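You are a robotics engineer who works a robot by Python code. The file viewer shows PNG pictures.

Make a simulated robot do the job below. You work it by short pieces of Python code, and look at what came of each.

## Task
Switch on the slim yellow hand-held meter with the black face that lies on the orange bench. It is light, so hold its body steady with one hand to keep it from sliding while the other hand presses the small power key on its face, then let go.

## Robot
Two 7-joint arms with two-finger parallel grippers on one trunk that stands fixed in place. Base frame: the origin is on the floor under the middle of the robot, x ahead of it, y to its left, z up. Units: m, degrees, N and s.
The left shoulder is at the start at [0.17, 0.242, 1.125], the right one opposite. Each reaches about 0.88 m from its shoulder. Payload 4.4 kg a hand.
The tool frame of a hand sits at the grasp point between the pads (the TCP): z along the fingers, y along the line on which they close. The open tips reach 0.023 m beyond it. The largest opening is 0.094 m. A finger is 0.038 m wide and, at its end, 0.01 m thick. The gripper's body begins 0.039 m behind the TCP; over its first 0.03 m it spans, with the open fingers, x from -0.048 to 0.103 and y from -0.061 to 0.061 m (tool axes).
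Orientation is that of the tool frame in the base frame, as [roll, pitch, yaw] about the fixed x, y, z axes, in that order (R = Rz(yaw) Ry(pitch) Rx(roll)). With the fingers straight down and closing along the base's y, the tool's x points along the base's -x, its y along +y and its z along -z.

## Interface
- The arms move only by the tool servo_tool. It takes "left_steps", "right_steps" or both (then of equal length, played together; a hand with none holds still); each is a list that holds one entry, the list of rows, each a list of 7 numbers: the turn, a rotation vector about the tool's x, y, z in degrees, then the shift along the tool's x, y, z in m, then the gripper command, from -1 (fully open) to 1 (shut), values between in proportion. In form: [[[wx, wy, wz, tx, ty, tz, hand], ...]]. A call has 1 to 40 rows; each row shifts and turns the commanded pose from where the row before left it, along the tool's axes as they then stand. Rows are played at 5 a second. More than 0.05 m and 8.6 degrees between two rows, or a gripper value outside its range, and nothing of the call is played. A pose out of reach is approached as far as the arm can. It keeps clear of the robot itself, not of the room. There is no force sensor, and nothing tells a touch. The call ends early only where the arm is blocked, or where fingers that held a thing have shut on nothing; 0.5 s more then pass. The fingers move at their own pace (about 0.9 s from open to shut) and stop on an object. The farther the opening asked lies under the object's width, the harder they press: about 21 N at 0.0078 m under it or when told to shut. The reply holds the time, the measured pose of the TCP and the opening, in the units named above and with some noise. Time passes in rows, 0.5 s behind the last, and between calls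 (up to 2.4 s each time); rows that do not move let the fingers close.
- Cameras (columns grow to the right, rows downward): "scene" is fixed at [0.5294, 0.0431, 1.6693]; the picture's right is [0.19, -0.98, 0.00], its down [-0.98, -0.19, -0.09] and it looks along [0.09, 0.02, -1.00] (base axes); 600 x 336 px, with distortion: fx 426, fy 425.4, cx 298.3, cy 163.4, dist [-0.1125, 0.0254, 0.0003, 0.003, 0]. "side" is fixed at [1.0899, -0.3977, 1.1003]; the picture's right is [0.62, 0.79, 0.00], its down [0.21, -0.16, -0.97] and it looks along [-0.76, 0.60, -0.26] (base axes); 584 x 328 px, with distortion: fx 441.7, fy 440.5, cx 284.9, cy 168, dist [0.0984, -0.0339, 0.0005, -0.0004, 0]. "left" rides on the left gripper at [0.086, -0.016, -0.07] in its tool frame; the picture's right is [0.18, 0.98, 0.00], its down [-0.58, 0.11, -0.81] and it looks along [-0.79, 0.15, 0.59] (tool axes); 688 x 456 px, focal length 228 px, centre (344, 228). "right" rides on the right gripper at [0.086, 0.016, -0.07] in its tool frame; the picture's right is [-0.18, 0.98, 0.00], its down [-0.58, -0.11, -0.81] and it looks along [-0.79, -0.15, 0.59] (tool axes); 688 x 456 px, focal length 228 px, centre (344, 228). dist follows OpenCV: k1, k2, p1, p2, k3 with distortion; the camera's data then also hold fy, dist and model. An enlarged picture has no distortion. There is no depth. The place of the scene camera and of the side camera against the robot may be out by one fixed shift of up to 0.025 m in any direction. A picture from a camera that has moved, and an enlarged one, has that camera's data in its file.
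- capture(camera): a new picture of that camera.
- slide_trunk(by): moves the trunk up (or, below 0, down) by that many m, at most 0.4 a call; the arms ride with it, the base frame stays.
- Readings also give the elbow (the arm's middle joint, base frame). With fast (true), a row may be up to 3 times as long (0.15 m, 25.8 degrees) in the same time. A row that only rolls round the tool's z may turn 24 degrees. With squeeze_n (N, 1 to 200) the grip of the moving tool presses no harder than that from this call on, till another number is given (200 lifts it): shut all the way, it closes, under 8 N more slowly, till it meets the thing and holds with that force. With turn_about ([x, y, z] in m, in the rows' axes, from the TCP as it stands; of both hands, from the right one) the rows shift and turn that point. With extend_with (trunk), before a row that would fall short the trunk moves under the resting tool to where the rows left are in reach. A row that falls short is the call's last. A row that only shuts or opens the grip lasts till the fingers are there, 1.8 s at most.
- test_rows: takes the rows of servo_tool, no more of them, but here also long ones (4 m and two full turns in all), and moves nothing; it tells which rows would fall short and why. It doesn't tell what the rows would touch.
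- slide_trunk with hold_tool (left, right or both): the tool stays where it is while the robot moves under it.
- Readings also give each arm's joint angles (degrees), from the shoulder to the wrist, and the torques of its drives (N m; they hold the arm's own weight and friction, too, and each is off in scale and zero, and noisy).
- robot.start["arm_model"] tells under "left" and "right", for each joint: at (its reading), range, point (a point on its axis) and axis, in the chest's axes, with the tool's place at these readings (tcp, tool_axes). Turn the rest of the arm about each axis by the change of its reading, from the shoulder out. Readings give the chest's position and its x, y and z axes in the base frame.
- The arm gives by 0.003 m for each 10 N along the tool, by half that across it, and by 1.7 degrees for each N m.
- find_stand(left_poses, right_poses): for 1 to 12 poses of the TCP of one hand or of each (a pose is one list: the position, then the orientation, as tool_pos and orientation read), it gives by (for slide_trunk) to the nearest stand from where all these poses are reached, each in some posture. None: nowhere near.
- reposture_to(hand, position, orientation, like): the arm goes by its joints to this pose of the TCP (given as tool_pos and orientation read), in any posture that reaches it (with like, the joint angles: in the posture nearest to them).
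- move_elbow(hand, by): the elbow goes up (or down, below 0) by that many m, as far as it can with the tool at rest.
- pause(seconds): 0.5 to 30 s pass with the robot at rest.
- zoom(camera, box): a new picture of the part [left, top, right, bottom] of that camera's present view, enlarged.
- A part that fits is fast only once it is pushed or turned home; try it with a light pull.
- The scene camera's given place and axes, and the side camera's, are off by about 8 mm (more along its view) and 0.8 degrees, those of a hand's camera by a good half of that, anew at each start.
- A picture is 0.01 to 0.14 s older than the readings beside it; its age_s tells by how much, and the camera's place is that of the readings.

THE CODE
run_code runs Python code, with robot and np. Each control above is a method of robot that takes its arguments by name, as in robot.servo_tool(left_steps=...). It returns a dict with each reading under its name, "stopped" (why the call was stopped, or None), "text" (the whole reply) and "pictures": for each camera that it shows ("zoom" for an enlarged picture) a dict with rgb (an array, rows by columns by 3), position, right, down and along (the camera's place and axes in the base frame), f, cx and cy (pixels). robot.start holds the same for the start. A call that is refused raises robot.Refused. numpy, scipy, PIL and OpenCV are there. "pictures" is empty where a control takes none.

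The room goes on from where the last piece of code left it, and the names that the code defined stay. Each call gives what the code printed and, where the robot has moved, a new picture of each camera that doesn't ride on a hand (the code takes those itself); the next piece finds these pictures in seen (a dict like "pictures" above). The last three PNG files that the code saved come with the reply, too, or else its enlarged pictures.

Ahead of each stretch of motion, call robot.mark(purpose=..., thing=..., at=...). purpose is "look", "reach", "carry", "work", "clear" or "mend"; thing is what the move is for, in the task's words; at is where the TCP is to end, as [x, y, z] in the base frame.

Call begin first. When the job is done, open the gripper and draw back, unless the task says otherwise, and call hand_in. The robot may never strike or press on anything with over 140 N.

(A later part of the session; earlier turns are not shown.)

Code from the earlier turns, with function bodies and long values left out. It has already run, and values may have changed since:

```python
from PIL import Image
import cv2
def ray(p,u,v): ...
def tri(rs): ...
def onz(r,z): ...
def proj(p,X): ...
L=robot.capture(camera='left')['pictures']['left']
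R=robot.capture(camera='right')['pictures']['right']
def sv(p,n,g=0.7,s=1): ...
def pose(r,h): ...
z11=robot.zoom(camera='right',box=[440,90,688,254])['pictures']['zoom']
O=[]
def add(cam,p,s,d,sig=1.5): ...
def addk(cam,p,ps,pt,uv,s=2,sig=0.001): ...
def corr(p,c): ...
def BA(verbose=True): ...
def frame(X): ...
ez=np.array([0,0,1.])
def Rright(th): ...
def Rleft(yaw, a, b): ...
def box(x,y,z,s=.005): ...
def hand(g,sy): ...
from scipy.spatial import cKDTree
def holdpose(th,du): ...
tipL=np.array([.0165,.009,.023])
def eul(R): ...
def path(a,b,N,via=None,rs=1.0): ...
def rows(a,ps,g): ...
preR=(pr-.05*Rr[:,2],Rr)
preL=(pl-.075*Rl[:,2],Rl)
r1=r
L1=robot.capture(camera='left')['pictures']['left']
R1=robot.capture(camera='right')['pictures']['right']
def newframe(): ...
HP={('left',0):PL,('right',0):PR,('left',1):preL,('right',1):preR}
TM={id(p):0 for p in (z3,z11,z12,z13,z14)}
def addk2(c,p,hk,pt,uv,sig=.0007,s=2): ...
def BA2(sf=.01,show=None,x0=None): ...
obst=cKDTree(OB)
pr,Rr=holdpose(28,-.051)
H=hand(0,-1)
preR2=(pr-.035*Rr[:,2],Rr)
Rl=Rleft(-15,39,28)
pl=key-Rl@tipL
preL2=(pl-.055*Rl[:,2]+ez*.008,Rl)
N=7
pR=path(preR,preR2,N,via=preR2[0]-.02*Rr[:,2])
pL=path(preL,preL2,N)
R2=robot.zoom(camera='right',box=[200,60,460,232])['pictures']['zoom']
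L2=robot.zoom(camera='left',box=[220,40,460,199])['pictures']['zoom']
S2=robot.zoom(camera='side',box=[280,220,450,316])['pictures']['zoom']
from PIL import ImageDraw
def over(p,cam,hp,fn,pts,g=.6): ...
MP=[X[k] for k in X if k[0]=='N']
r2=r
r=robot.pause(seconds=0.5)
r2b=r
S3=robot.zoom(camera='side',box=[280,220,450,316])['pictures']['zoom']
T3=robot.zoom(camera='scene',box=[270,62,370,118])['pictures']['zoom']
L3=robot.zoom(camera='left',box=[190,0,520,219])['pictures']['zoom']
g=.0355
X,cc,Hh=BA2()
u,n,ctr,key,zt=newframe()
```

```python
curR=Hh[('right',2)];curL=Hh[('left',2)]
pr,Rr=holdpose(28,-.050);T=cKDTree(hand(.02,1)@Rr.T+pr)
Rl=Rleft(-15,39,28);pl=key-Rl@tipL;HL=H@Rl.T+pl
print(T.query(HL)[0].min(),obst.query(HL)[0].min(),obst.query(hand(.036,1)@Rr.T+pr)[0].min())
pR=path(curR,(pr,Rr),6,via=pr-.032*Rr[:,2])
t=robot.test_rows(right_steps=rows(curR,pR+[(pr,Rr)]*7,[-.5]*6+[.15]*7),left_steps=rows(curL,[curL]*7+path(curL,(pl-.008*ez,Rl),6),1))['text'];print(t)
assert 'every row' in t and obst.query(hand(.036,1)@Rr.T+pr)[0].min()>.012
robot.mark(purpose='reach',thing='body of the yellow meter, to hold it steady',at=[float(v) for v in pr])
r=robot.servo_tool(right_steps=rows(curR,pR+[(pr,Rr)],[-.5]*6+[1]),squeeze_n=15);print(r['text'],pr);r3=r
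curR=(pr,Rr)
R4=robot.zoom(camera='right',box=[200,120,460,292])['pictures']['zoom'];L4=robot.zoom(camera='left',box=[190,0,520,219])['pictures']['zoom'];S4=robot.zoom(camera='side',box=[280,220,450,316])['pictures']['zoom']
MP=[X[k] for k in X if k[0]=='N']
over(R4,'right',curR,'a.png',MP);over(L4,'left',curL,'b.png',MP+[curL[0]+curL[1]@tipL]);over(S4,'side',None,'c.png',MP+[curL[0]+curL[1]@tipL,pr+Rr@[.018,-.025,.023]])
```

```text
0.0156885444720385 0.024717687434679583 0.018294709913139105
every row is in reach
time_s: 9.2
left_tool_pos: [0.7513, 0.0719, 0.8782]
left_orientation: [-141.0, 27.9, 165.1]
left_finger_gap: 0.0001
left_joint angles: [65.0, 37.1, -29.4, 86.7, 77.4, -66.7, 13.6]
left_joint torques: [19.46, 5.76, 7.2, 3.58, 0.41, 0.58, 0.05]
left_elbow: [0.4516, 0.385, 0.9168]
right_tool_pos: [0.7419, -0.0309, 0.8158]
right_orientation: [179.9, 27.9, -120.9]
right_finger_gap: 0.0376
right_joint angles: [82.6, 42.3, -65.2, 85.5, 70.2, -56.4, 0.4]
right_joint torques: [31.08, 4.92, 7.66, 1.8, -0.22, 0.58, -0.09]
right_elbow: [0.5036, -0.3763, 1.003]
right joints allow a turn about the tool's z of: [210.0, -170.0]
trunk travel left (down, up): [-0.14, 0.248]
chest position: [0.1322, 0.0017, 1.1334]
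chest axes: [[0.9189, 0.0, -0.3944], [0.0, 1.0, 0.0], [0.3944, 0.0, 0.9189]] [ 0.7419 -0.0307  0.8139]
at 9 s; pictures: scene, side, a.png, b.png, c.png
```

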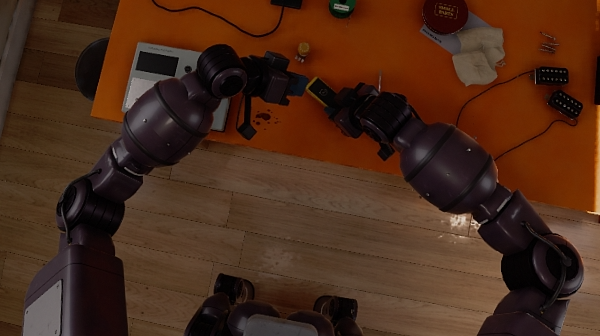

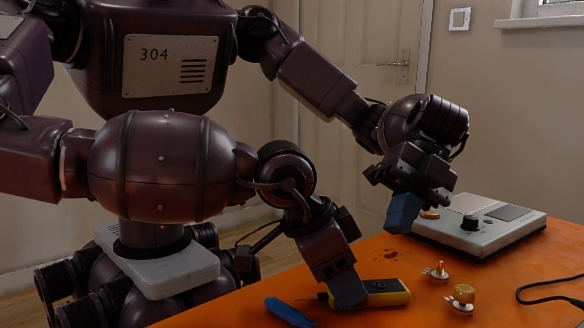

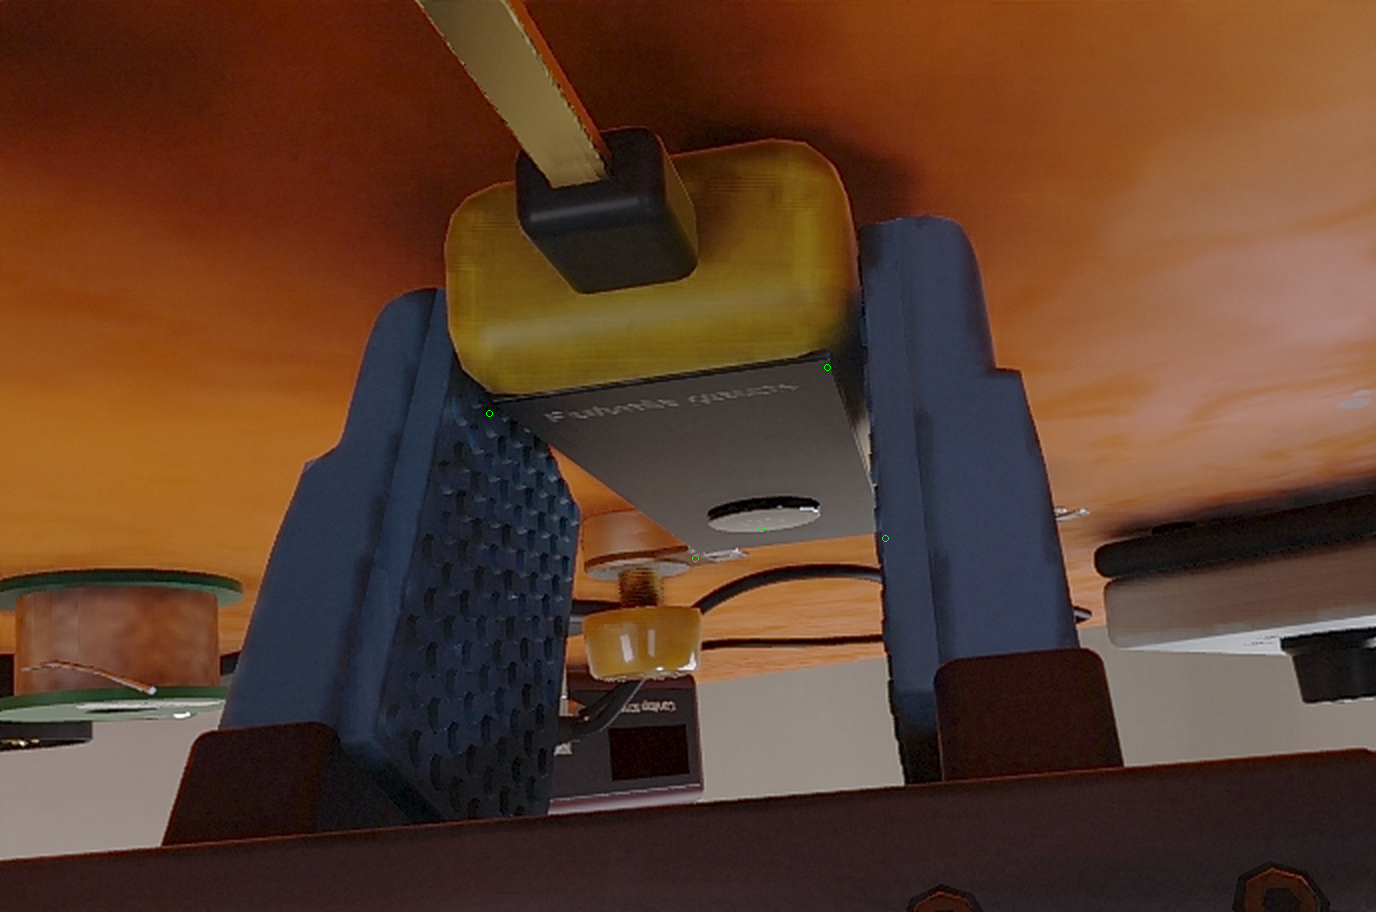

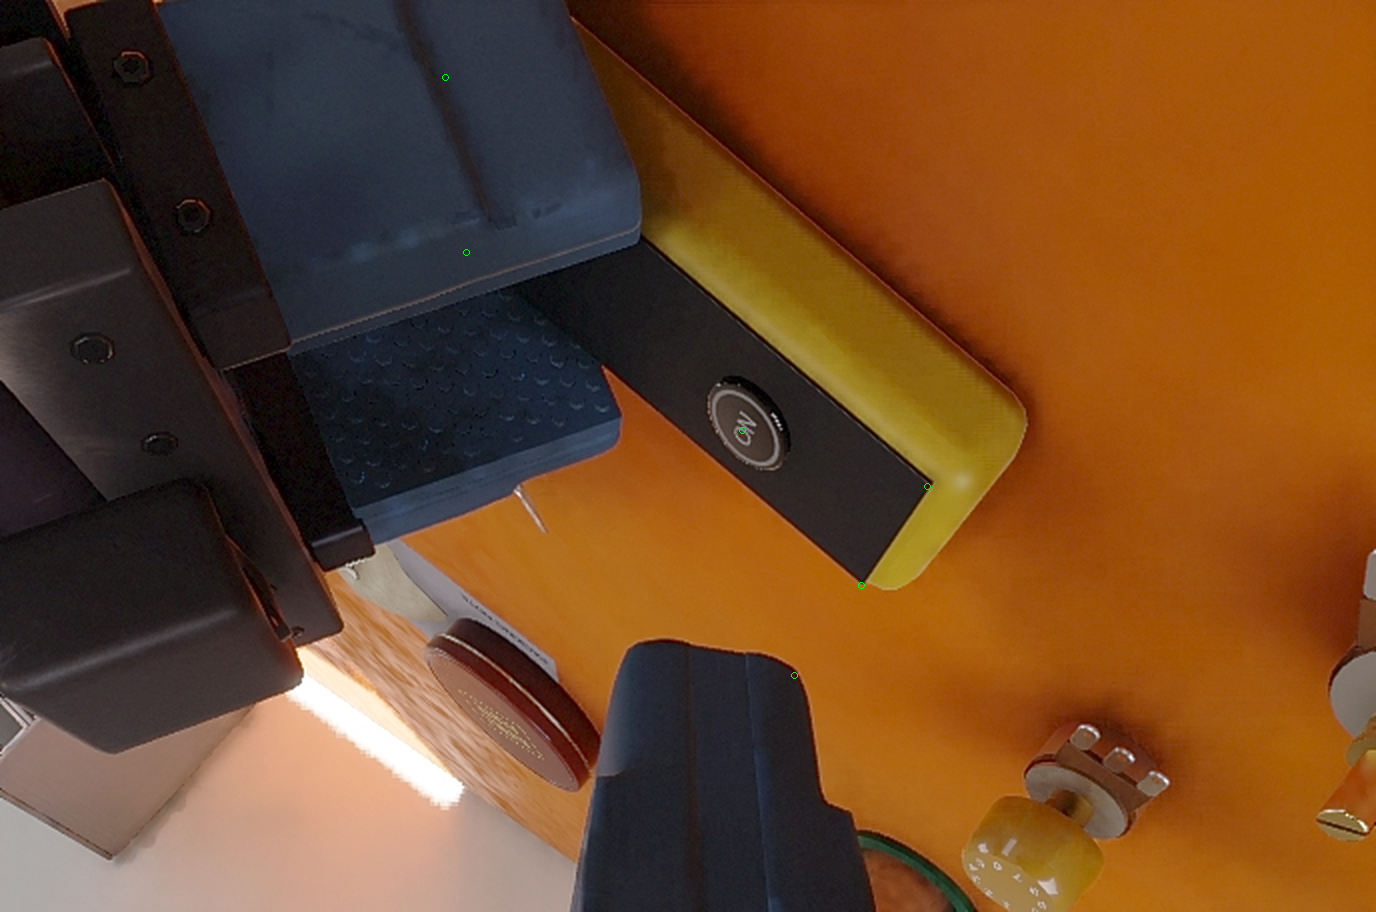

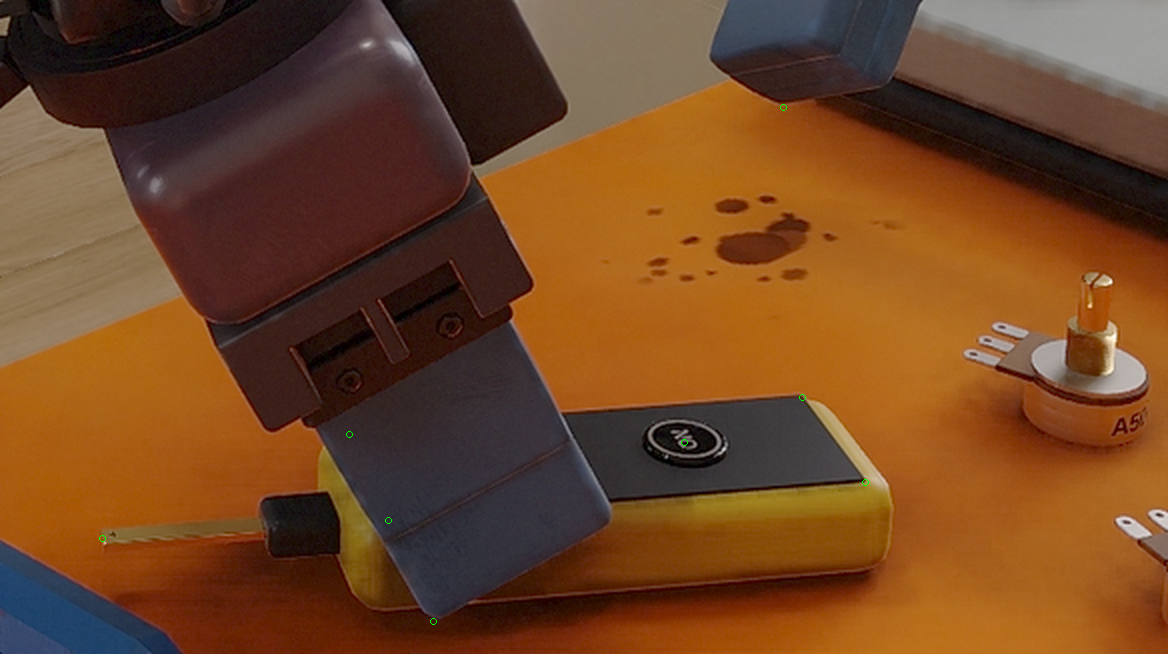

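```python
tipL=np.array([.0162,.0083,.0225])
key=key-.0005*n
pl=key-Rl@tipL
hov=(pl+.006*ez,Rl)
pL=path(curL,hov,7,via=hov[0]+.02*ez+.008*u)
A=cKDTree(hand(.02,1)@Rr.T+pr);print([round(A.query(H@b[1].T+b[0])[0].min(),3) for b in pL])
robot.mark(purpose='reach',thing='power key of the yellow meter',at=[float(v) for v in hov[0]])
r=robot.servo_tool(left_steps=rows(curL,pL,1));print(r['text'],hov[0]);r4=r
curL=hov
def looks():
    global R5,L5,S5
    R5=robot.zoom(camera='right',box=[290,180,400,253])['pictures']['zoom'];L5=robot.zoom(camera='left',box=[300,90,480,209])['pictures']['zoom'];S5=robot.zoom(camera='side',box=[335,255,430,308])['pictures']['zoom']
    a=pose(r,'left');pts=[key,a[0]+a[1]@tipL]
    over(R5,'right',pose(r,'right'),'a.png',pts);over(L5,'left',a,'b.png',pts);over(S5,'side',None,'c.png',pts)
looks()
```

```text
[np.float64(0.05), np.float64(0.045), np.float64(0.038), np.float64(0.029), np.float64(0.024), np.float64(0.02), np.float64(0.018)]
time_s: 11.1
left_tool_pos: [0.7721, 0.0183, 0.836]
left_orientation: [-141.0, 28.2, 164.9]
left_finger_gap: 0.0001
left_joint angles: [67.8, 29.5, -32.8, 76.5, 73.9, -62.3, 10.1]
left_joint torques: [20.55, 4.58, 6.12, 4.25, 0.41, 0.64, 0.0]
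left_elbow: [0.4638, 0.3364, 0.9068]
right_tool_pos: [0.742, -0.031, 0.8158]
right_orientation: [179.9, 27.9, -120.9]
right_finger_gap: 0.0372
right_joint angles: [82.6, 42.3, -65.2, 85.5, 70.2, -56.4, 0.4]
right_joint torques: [31.15, 4.85, 7.81, 1.72, -0.12, 0.64, -0.14]
right_elbow: [0.5036, -0.3763, 1.003]
left joints allow a turn about the tool's z of: [180.0, -180.0]
trunk travel left (down, up): [-0.14, 0.248]
chest position: [0.1322, 0.0017, 1.1334]
chest axes: [[0.9189, 0.0, -0.3944], [0.0, 1.0, 0.0], [0.3944, 0.0, 0.9189]] [0.7724 0.0191 0.8361]
at 11 s; pictures: scene, side, a.png, b.png, c.png
```

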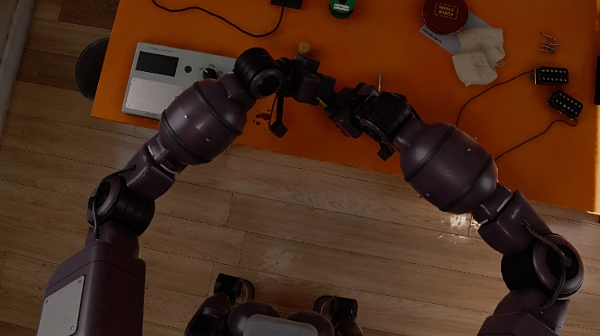

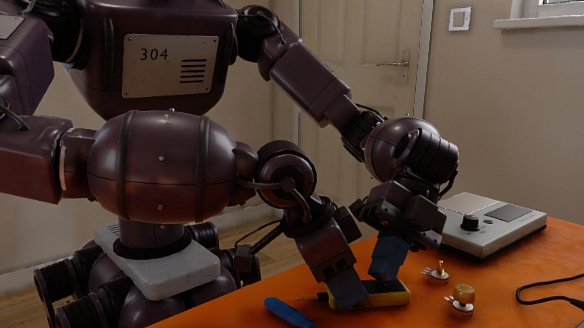

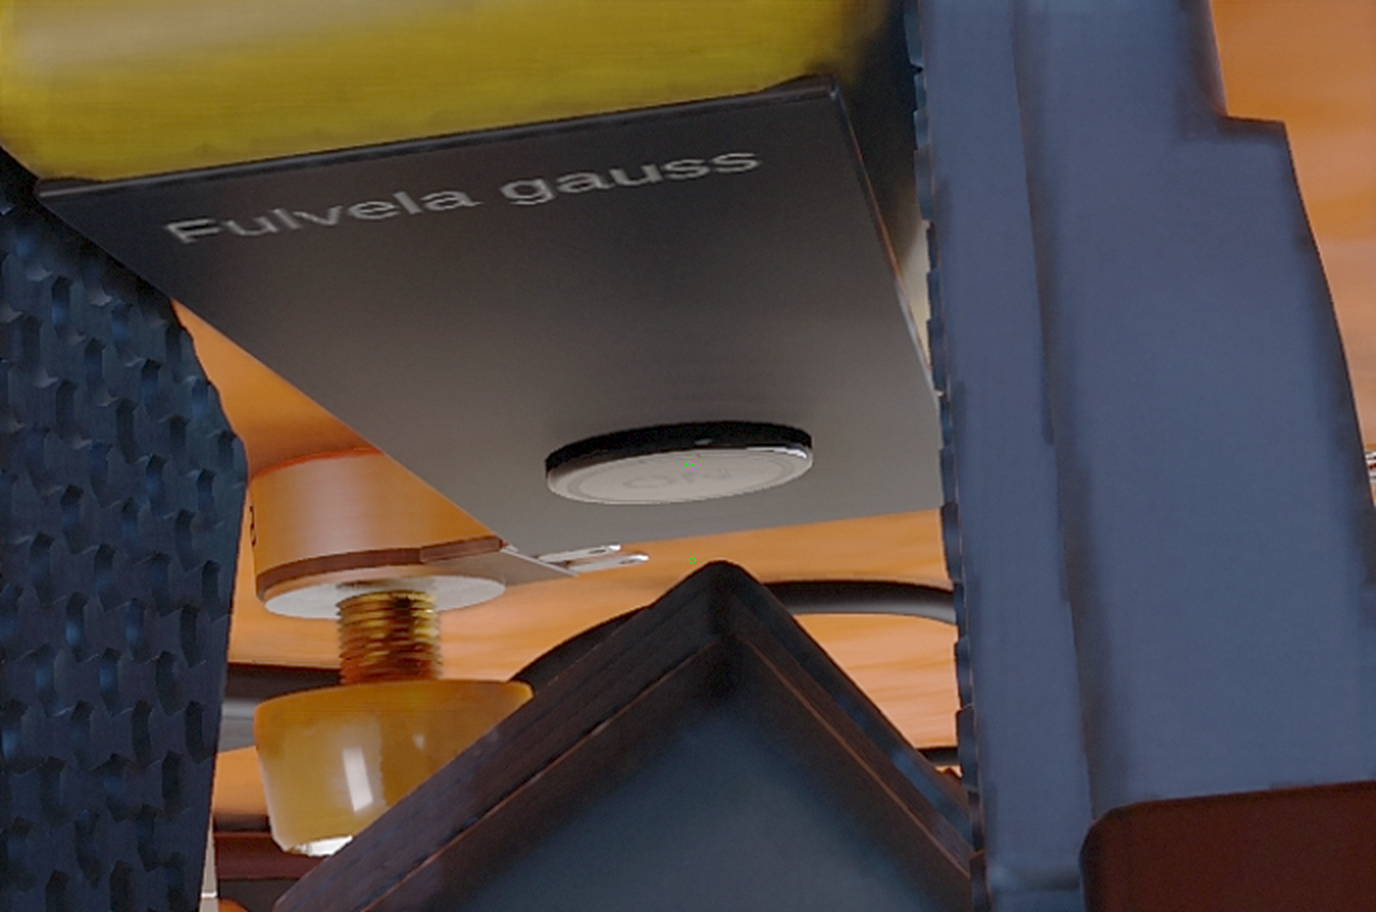

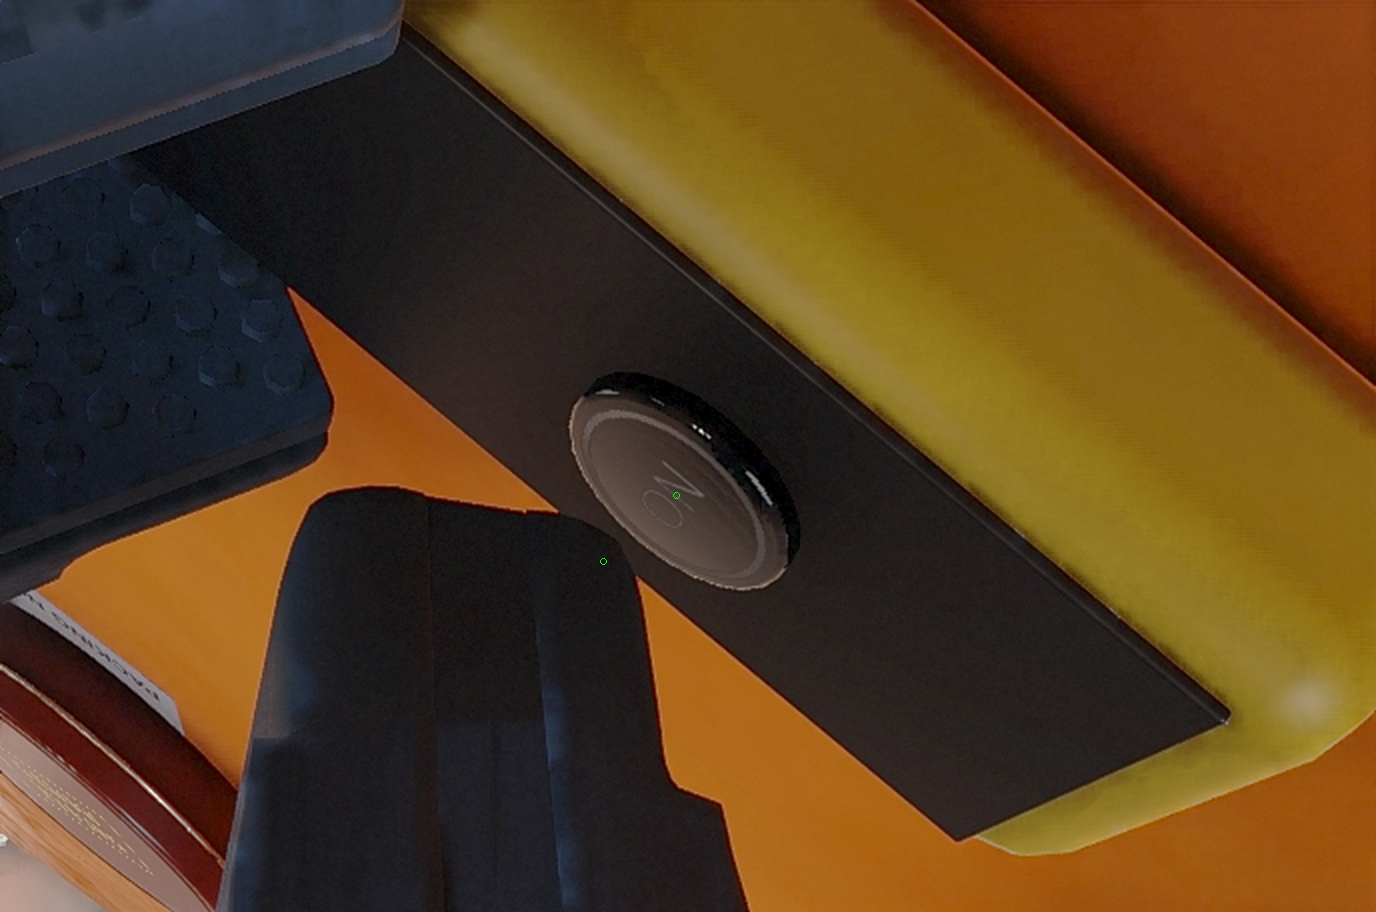

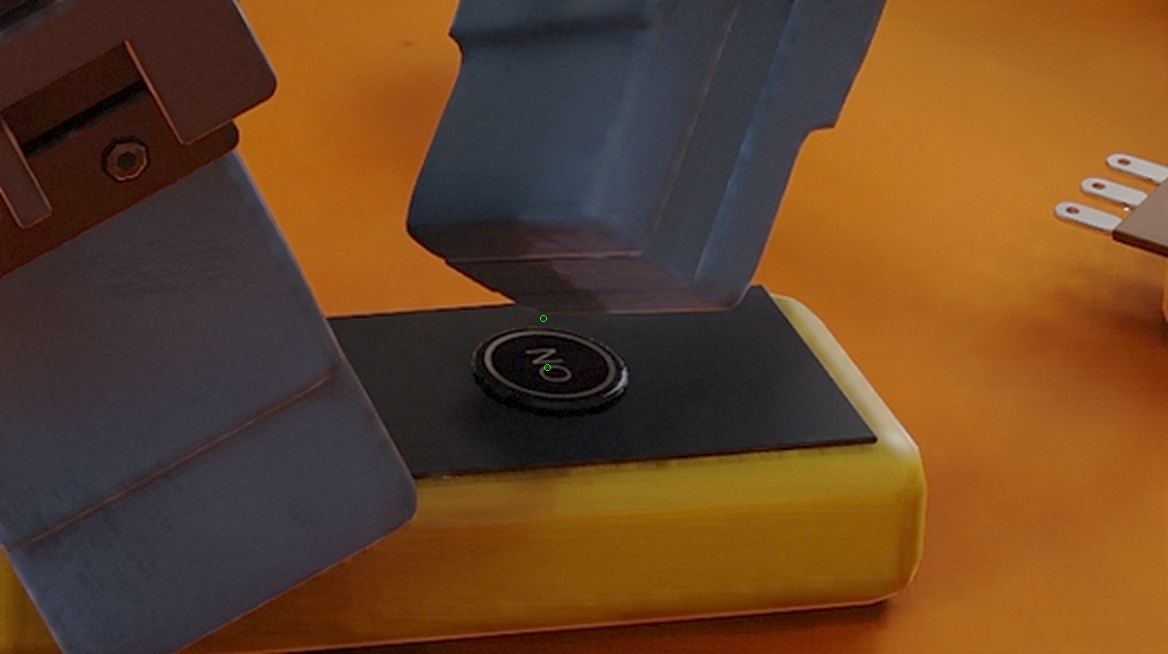

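```python
tgt=(curL[0]-.009*ez+.0013*n,Rl)
robot.mark(purpose='work',thing='power key of the yellow meter',at=[float(v) for v in tgt[0]])
r=robot.servo_tool(left_steps=rows(curL,path(curL,tgt,4,via=curL[0]+.0013*n-.0045*ez),1));print(r['text'],tgt[0]);r5=r
curL=tgt
looks()
```

```text
time_s: 12.0
left_tool_pos: [0.7745, 0.0185, 0.83]
left_orientation: [-141.2, 28.3, 164.9]
left_finger_gap: 0.0001
left_joint angles: [67.7, 29.0, -32.9, 75.4, 74.0, -61.9, 9.0]
left_joint torques: [18.47, 4.04, 5.81, 3.6, 0.14, 0.32, -0.06]
left_elbow: [0.4625, 0.3331, 0.9039]
right_tool_pos: [0.7419, -0.0311, 0.8157]
right_orientation: [179.9, 27.9, -121.0]
right_finger_gap: 0.0372
right_joint angles: [82.5, 42.2, -65.2, 85.5, 70.2, -56.4, 0.4]
right_joint torques: [31.24, 4.25, 7.75, 2.02, -0.07, 0.53, -0.12]
right_elbow: [0.5036, -0.3763, 1.003]
left joints allow a turn about the tool's z of: [180.0, -180.0]
trunk travel left (down, up): [-0.14, 0.248]
chest position: [0.1308, 0.0008, 1.1329]
chest axes: [[0.9192, 0.0, -0.3938], [0.0, 1.0, 0.0], [0.3938, 0.0, 0.9192]] [0.7735 0.0184 0.8271]
at 12 s; pictures: scene, side, a.png, b.png, c.png
```

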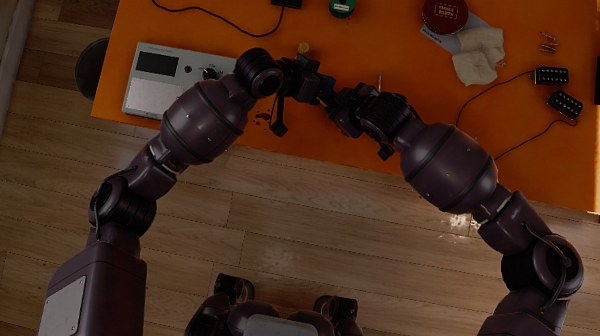

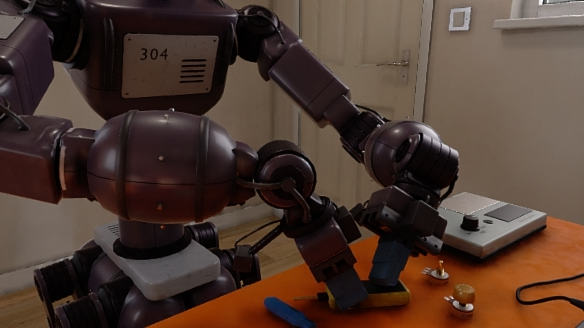

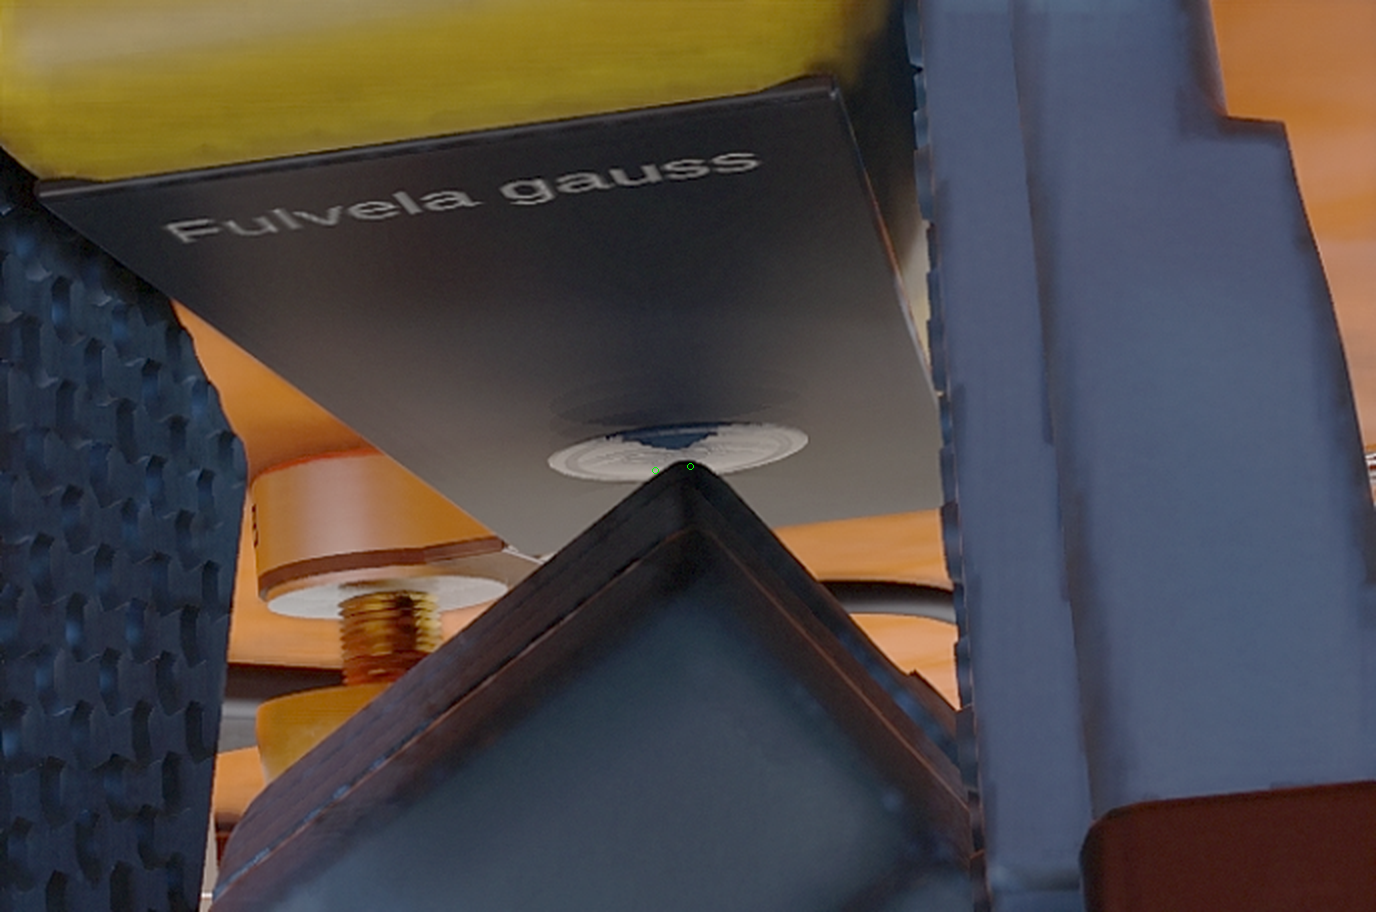

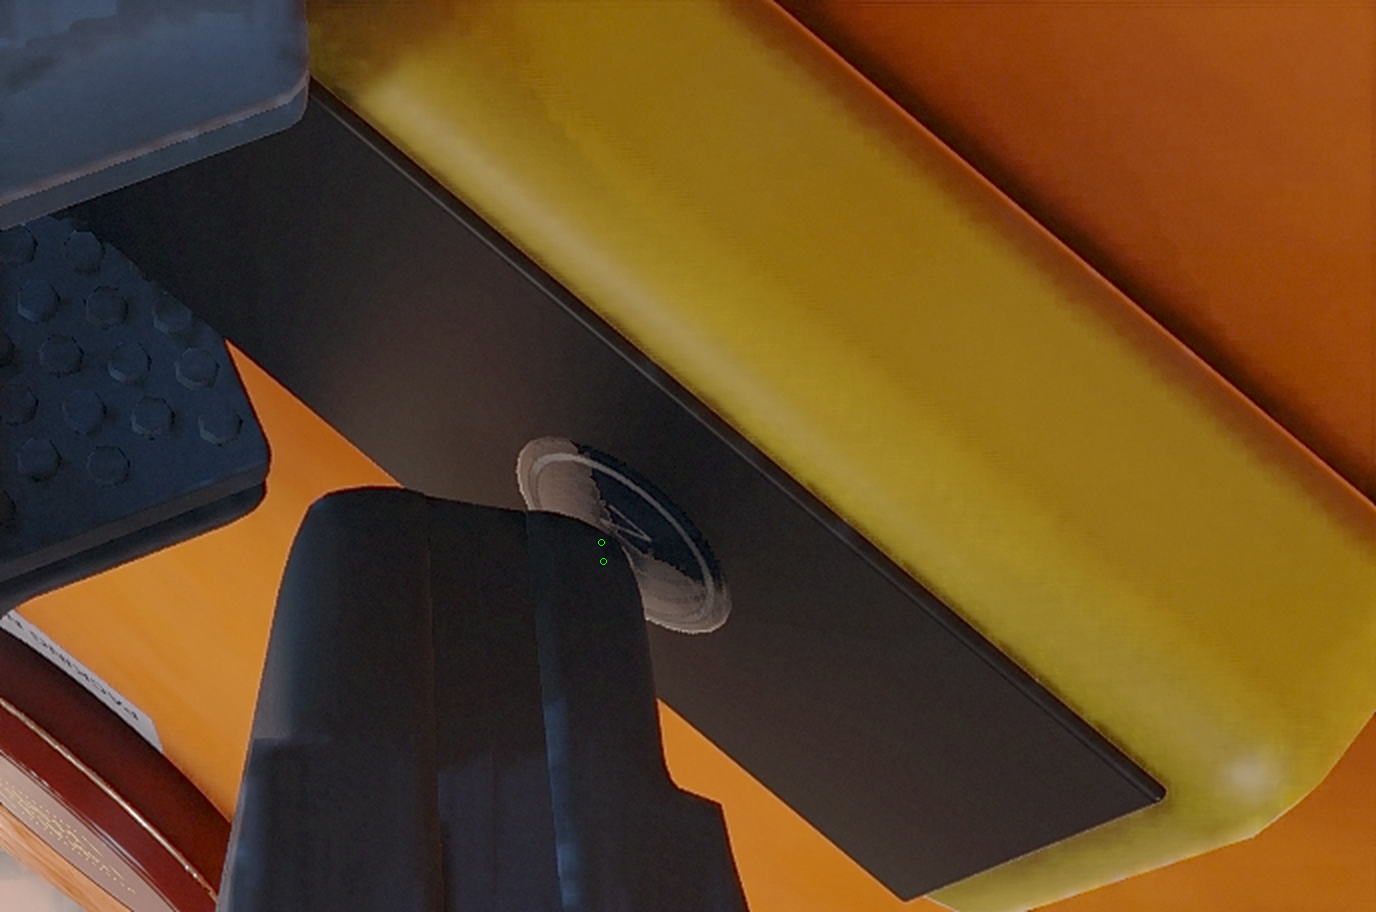

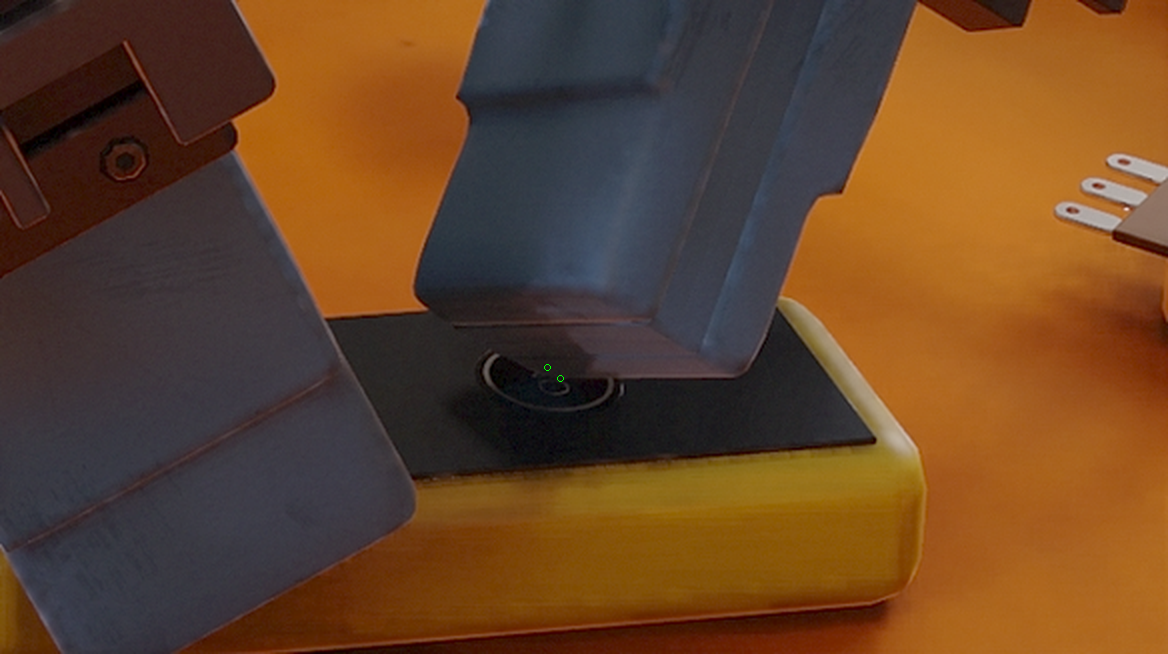

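```python
tgt=(curL[0]-.002*ez,Rl)
robot.mark(purpose='work',thing='power key of the yellow meter',at=[float(v) for v in tgt[0]])
r=robot.servo_tool(left_steps=rows(curL,path(curL,tgt,2),1));print(r['text'],tgt[0]);r6=r
curL=tgt
looks()
```

```text
time_s: 12.5
left_tool_pos: [0.7745, 0.0185, 0.8299]
left_orientation: [-141.2, 28.3, 164.9]
left_finger_gap: 0.0001
left_joint angles: [67.7, 29.0, -32.9, 75.2, 74.1, -61.8, 8.9]
left_joint torques: [16.59, 3.22, 4.39, 2.71, -0.12, 0.34, -0.07]
left_elbow: [0.4625, 0.3331, 0.9039]
right_tool_pos: [0.7419, -0.0311, 0.8157]
right_orientation: [179.9, 27.9, -121.0]
right_finger_gap: 0.0372
right_joint angles: [82.5, 42.2, -65.2, 85.4, 70.2, -56.3, 0.3]
right_joint torques: [30.46, 4.07, 7.54, 2.53, 0.27, 0.61, -0.17]
right_elbow: [0.5036, -0.3763, 1.003]
left joints allow a turn about the tool's z of: [180.0, -180.0]
trunk travel left (down, up): [-0.14, 0.248]
chest position: [0.1304, 0.0009, 1.133]
chest axes: [[0.9194, 0.0, -0.3932], [0.0, 1.0, -0.0001], [0.3932, 0.0001, 0.9194]] [0.7735 0.0184 0.8251]
at 13 s; pictures: scene, side, a.png, b.png, c.png
```

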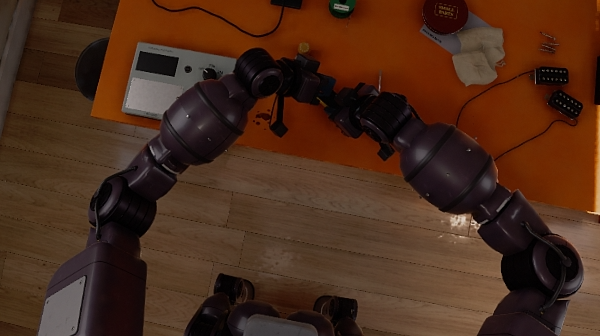

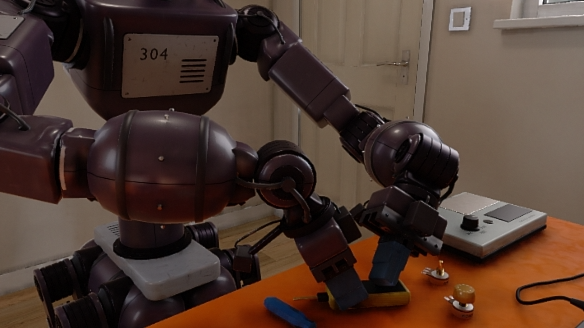

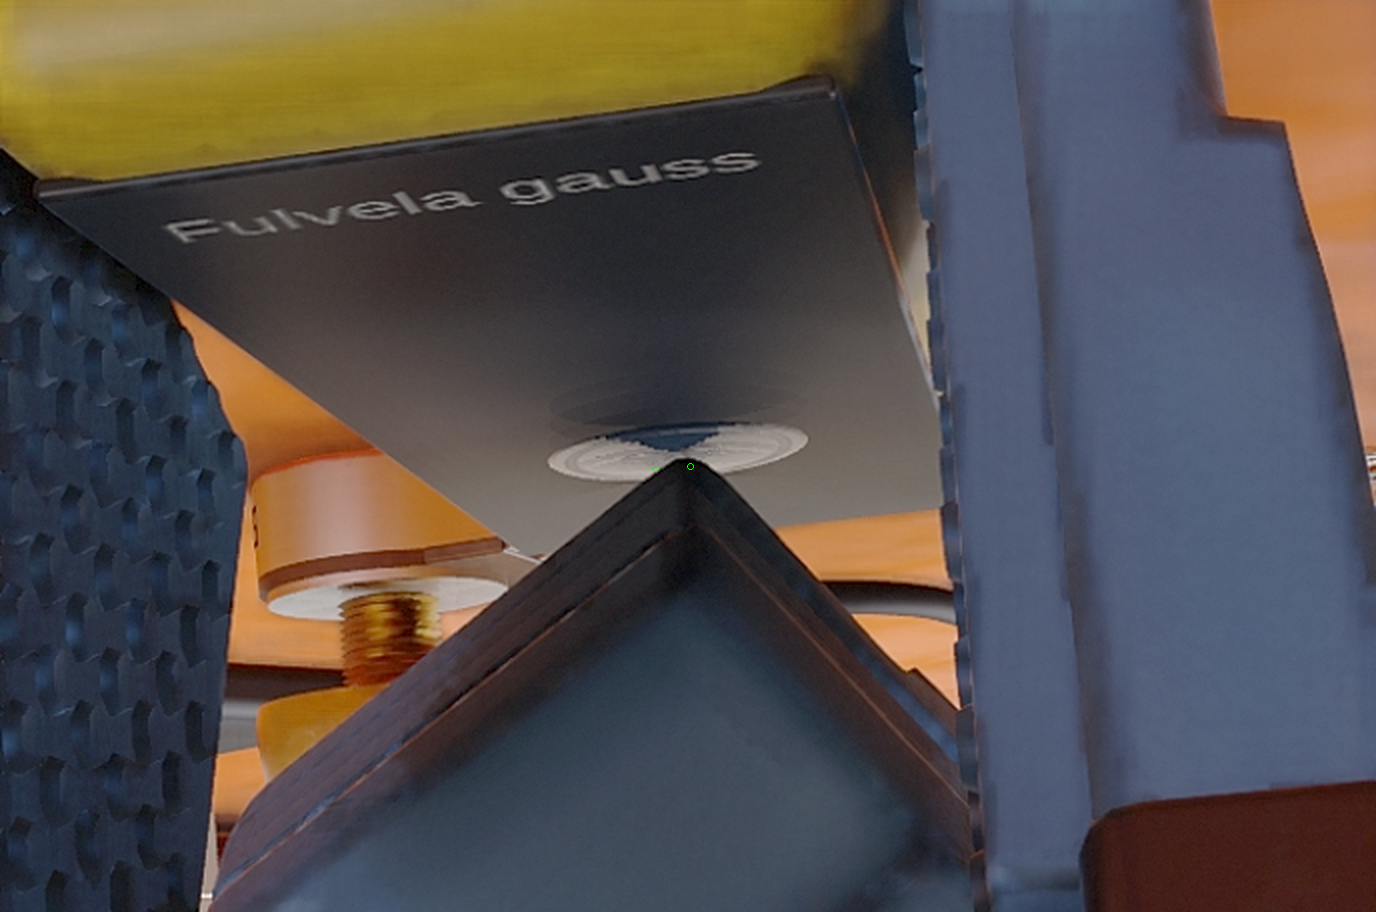

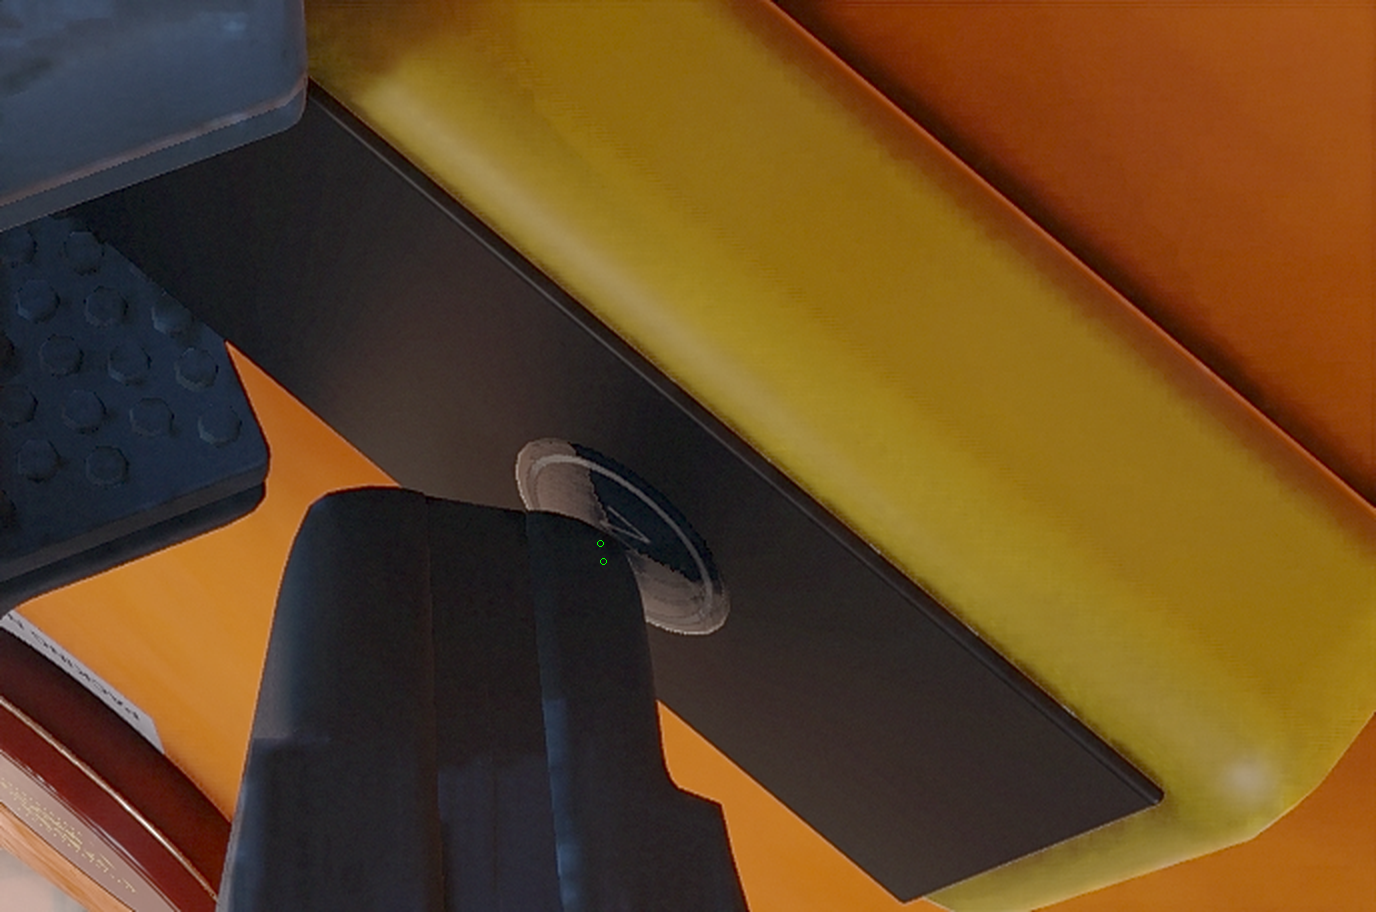

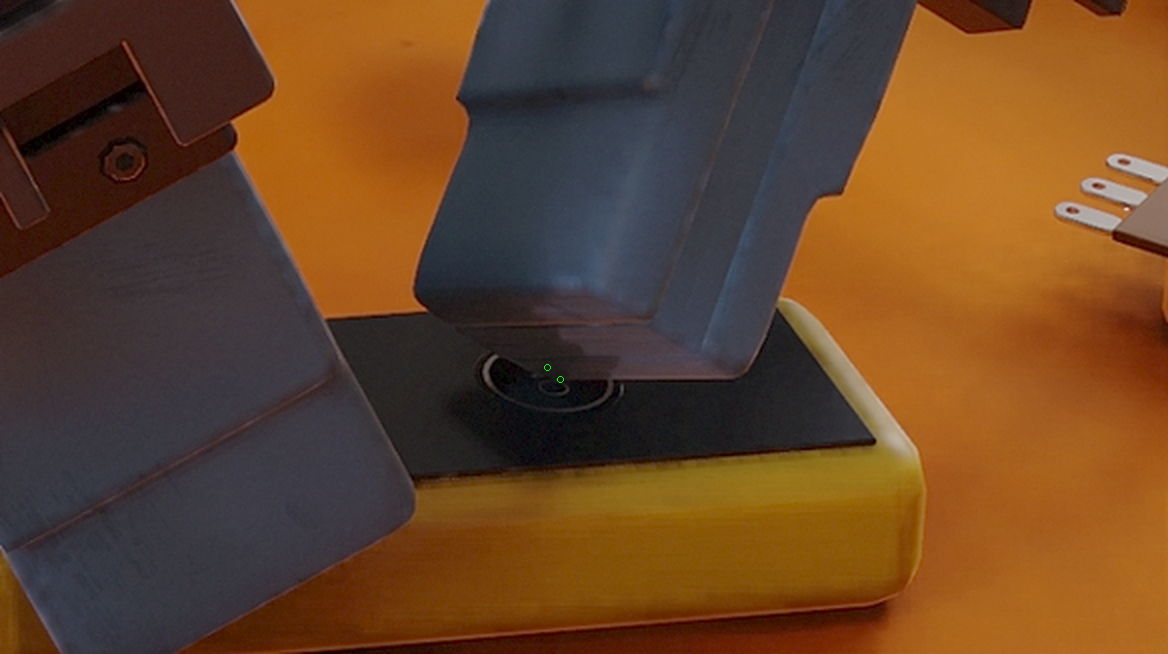

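```python
tgt=(curL[0]-.04*Rl[:,2]+.025*ez,Rl)
robot.mark(purpose='clear',thing='power key of the yellow meter',at=[float(v) for v in tgt[0]])
r=robot.servo_tool(left_steps=rows(curL,path(curL,tgt,5,via=curL[0]+.03*ez),1));print(r['text'],tgt[0]);r7=r
curL=tgt
S6=robot.zoom(camera='side',box=[325,255,420,308])['pictures']['zoom'];L6=robot.zoom(camera='left',box=[190,0,520,219])['pictures']['zoom'];R6=robot.zoom(camera='right',box=[290,180,400,253])['pictures']['zoom']
sv(S6,'a.png',.7,2);sv(L6,'b.png',.7,2);sv(R6,'c.png',.6,2)
```

```text
time_s: 14.0
left_tool_pos: [0.7663, 0.0455, 0.8778]
left_orientation: [-141.2, 28.3, 164.9]
left_finger_gap: 0.0001
left_joint angles: [68.2, 34.5, -31.1, 83.0, 76.3, -65.7, 13.7]
left_joint torques: [20.57, 5.05, 6.76, 3.52, 0.41, 0.62, -0.02]
left_elbow: [0.4631, 0.3655, 0.92]
right_tool_pos: [0.742, -0.031, 0.8159]
right_orientation: [-179.9, 27.9, -121.0]
right_finger_gap: 0.0372
right_joint angles: [82.7, 42.4, -65.1, 85.8, 70.1, -56.5, 0.5]
right_joint torques: [31.82, 4.76, 8.09, 1.72, -0.16, 0.65, -0.16]
right_elbow: [0.5053, -0.3741, 1.0028]
left joints allow a turn about the tool's z of: [180.0, -180.0]
trunk travel left (down, up): [-0.14, 0.248]
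chest position: [0.1329, 0.0006, 1.1323]
chest axes: [[0.9178, 0.0, -0.397], [0.0, 1.0, 0.0], [0.397, 0.0, 0.9178]] [0.766  0.0465 0.8776]
at 14 s; pictures: scene, side, a.png, b.png, c.png
```

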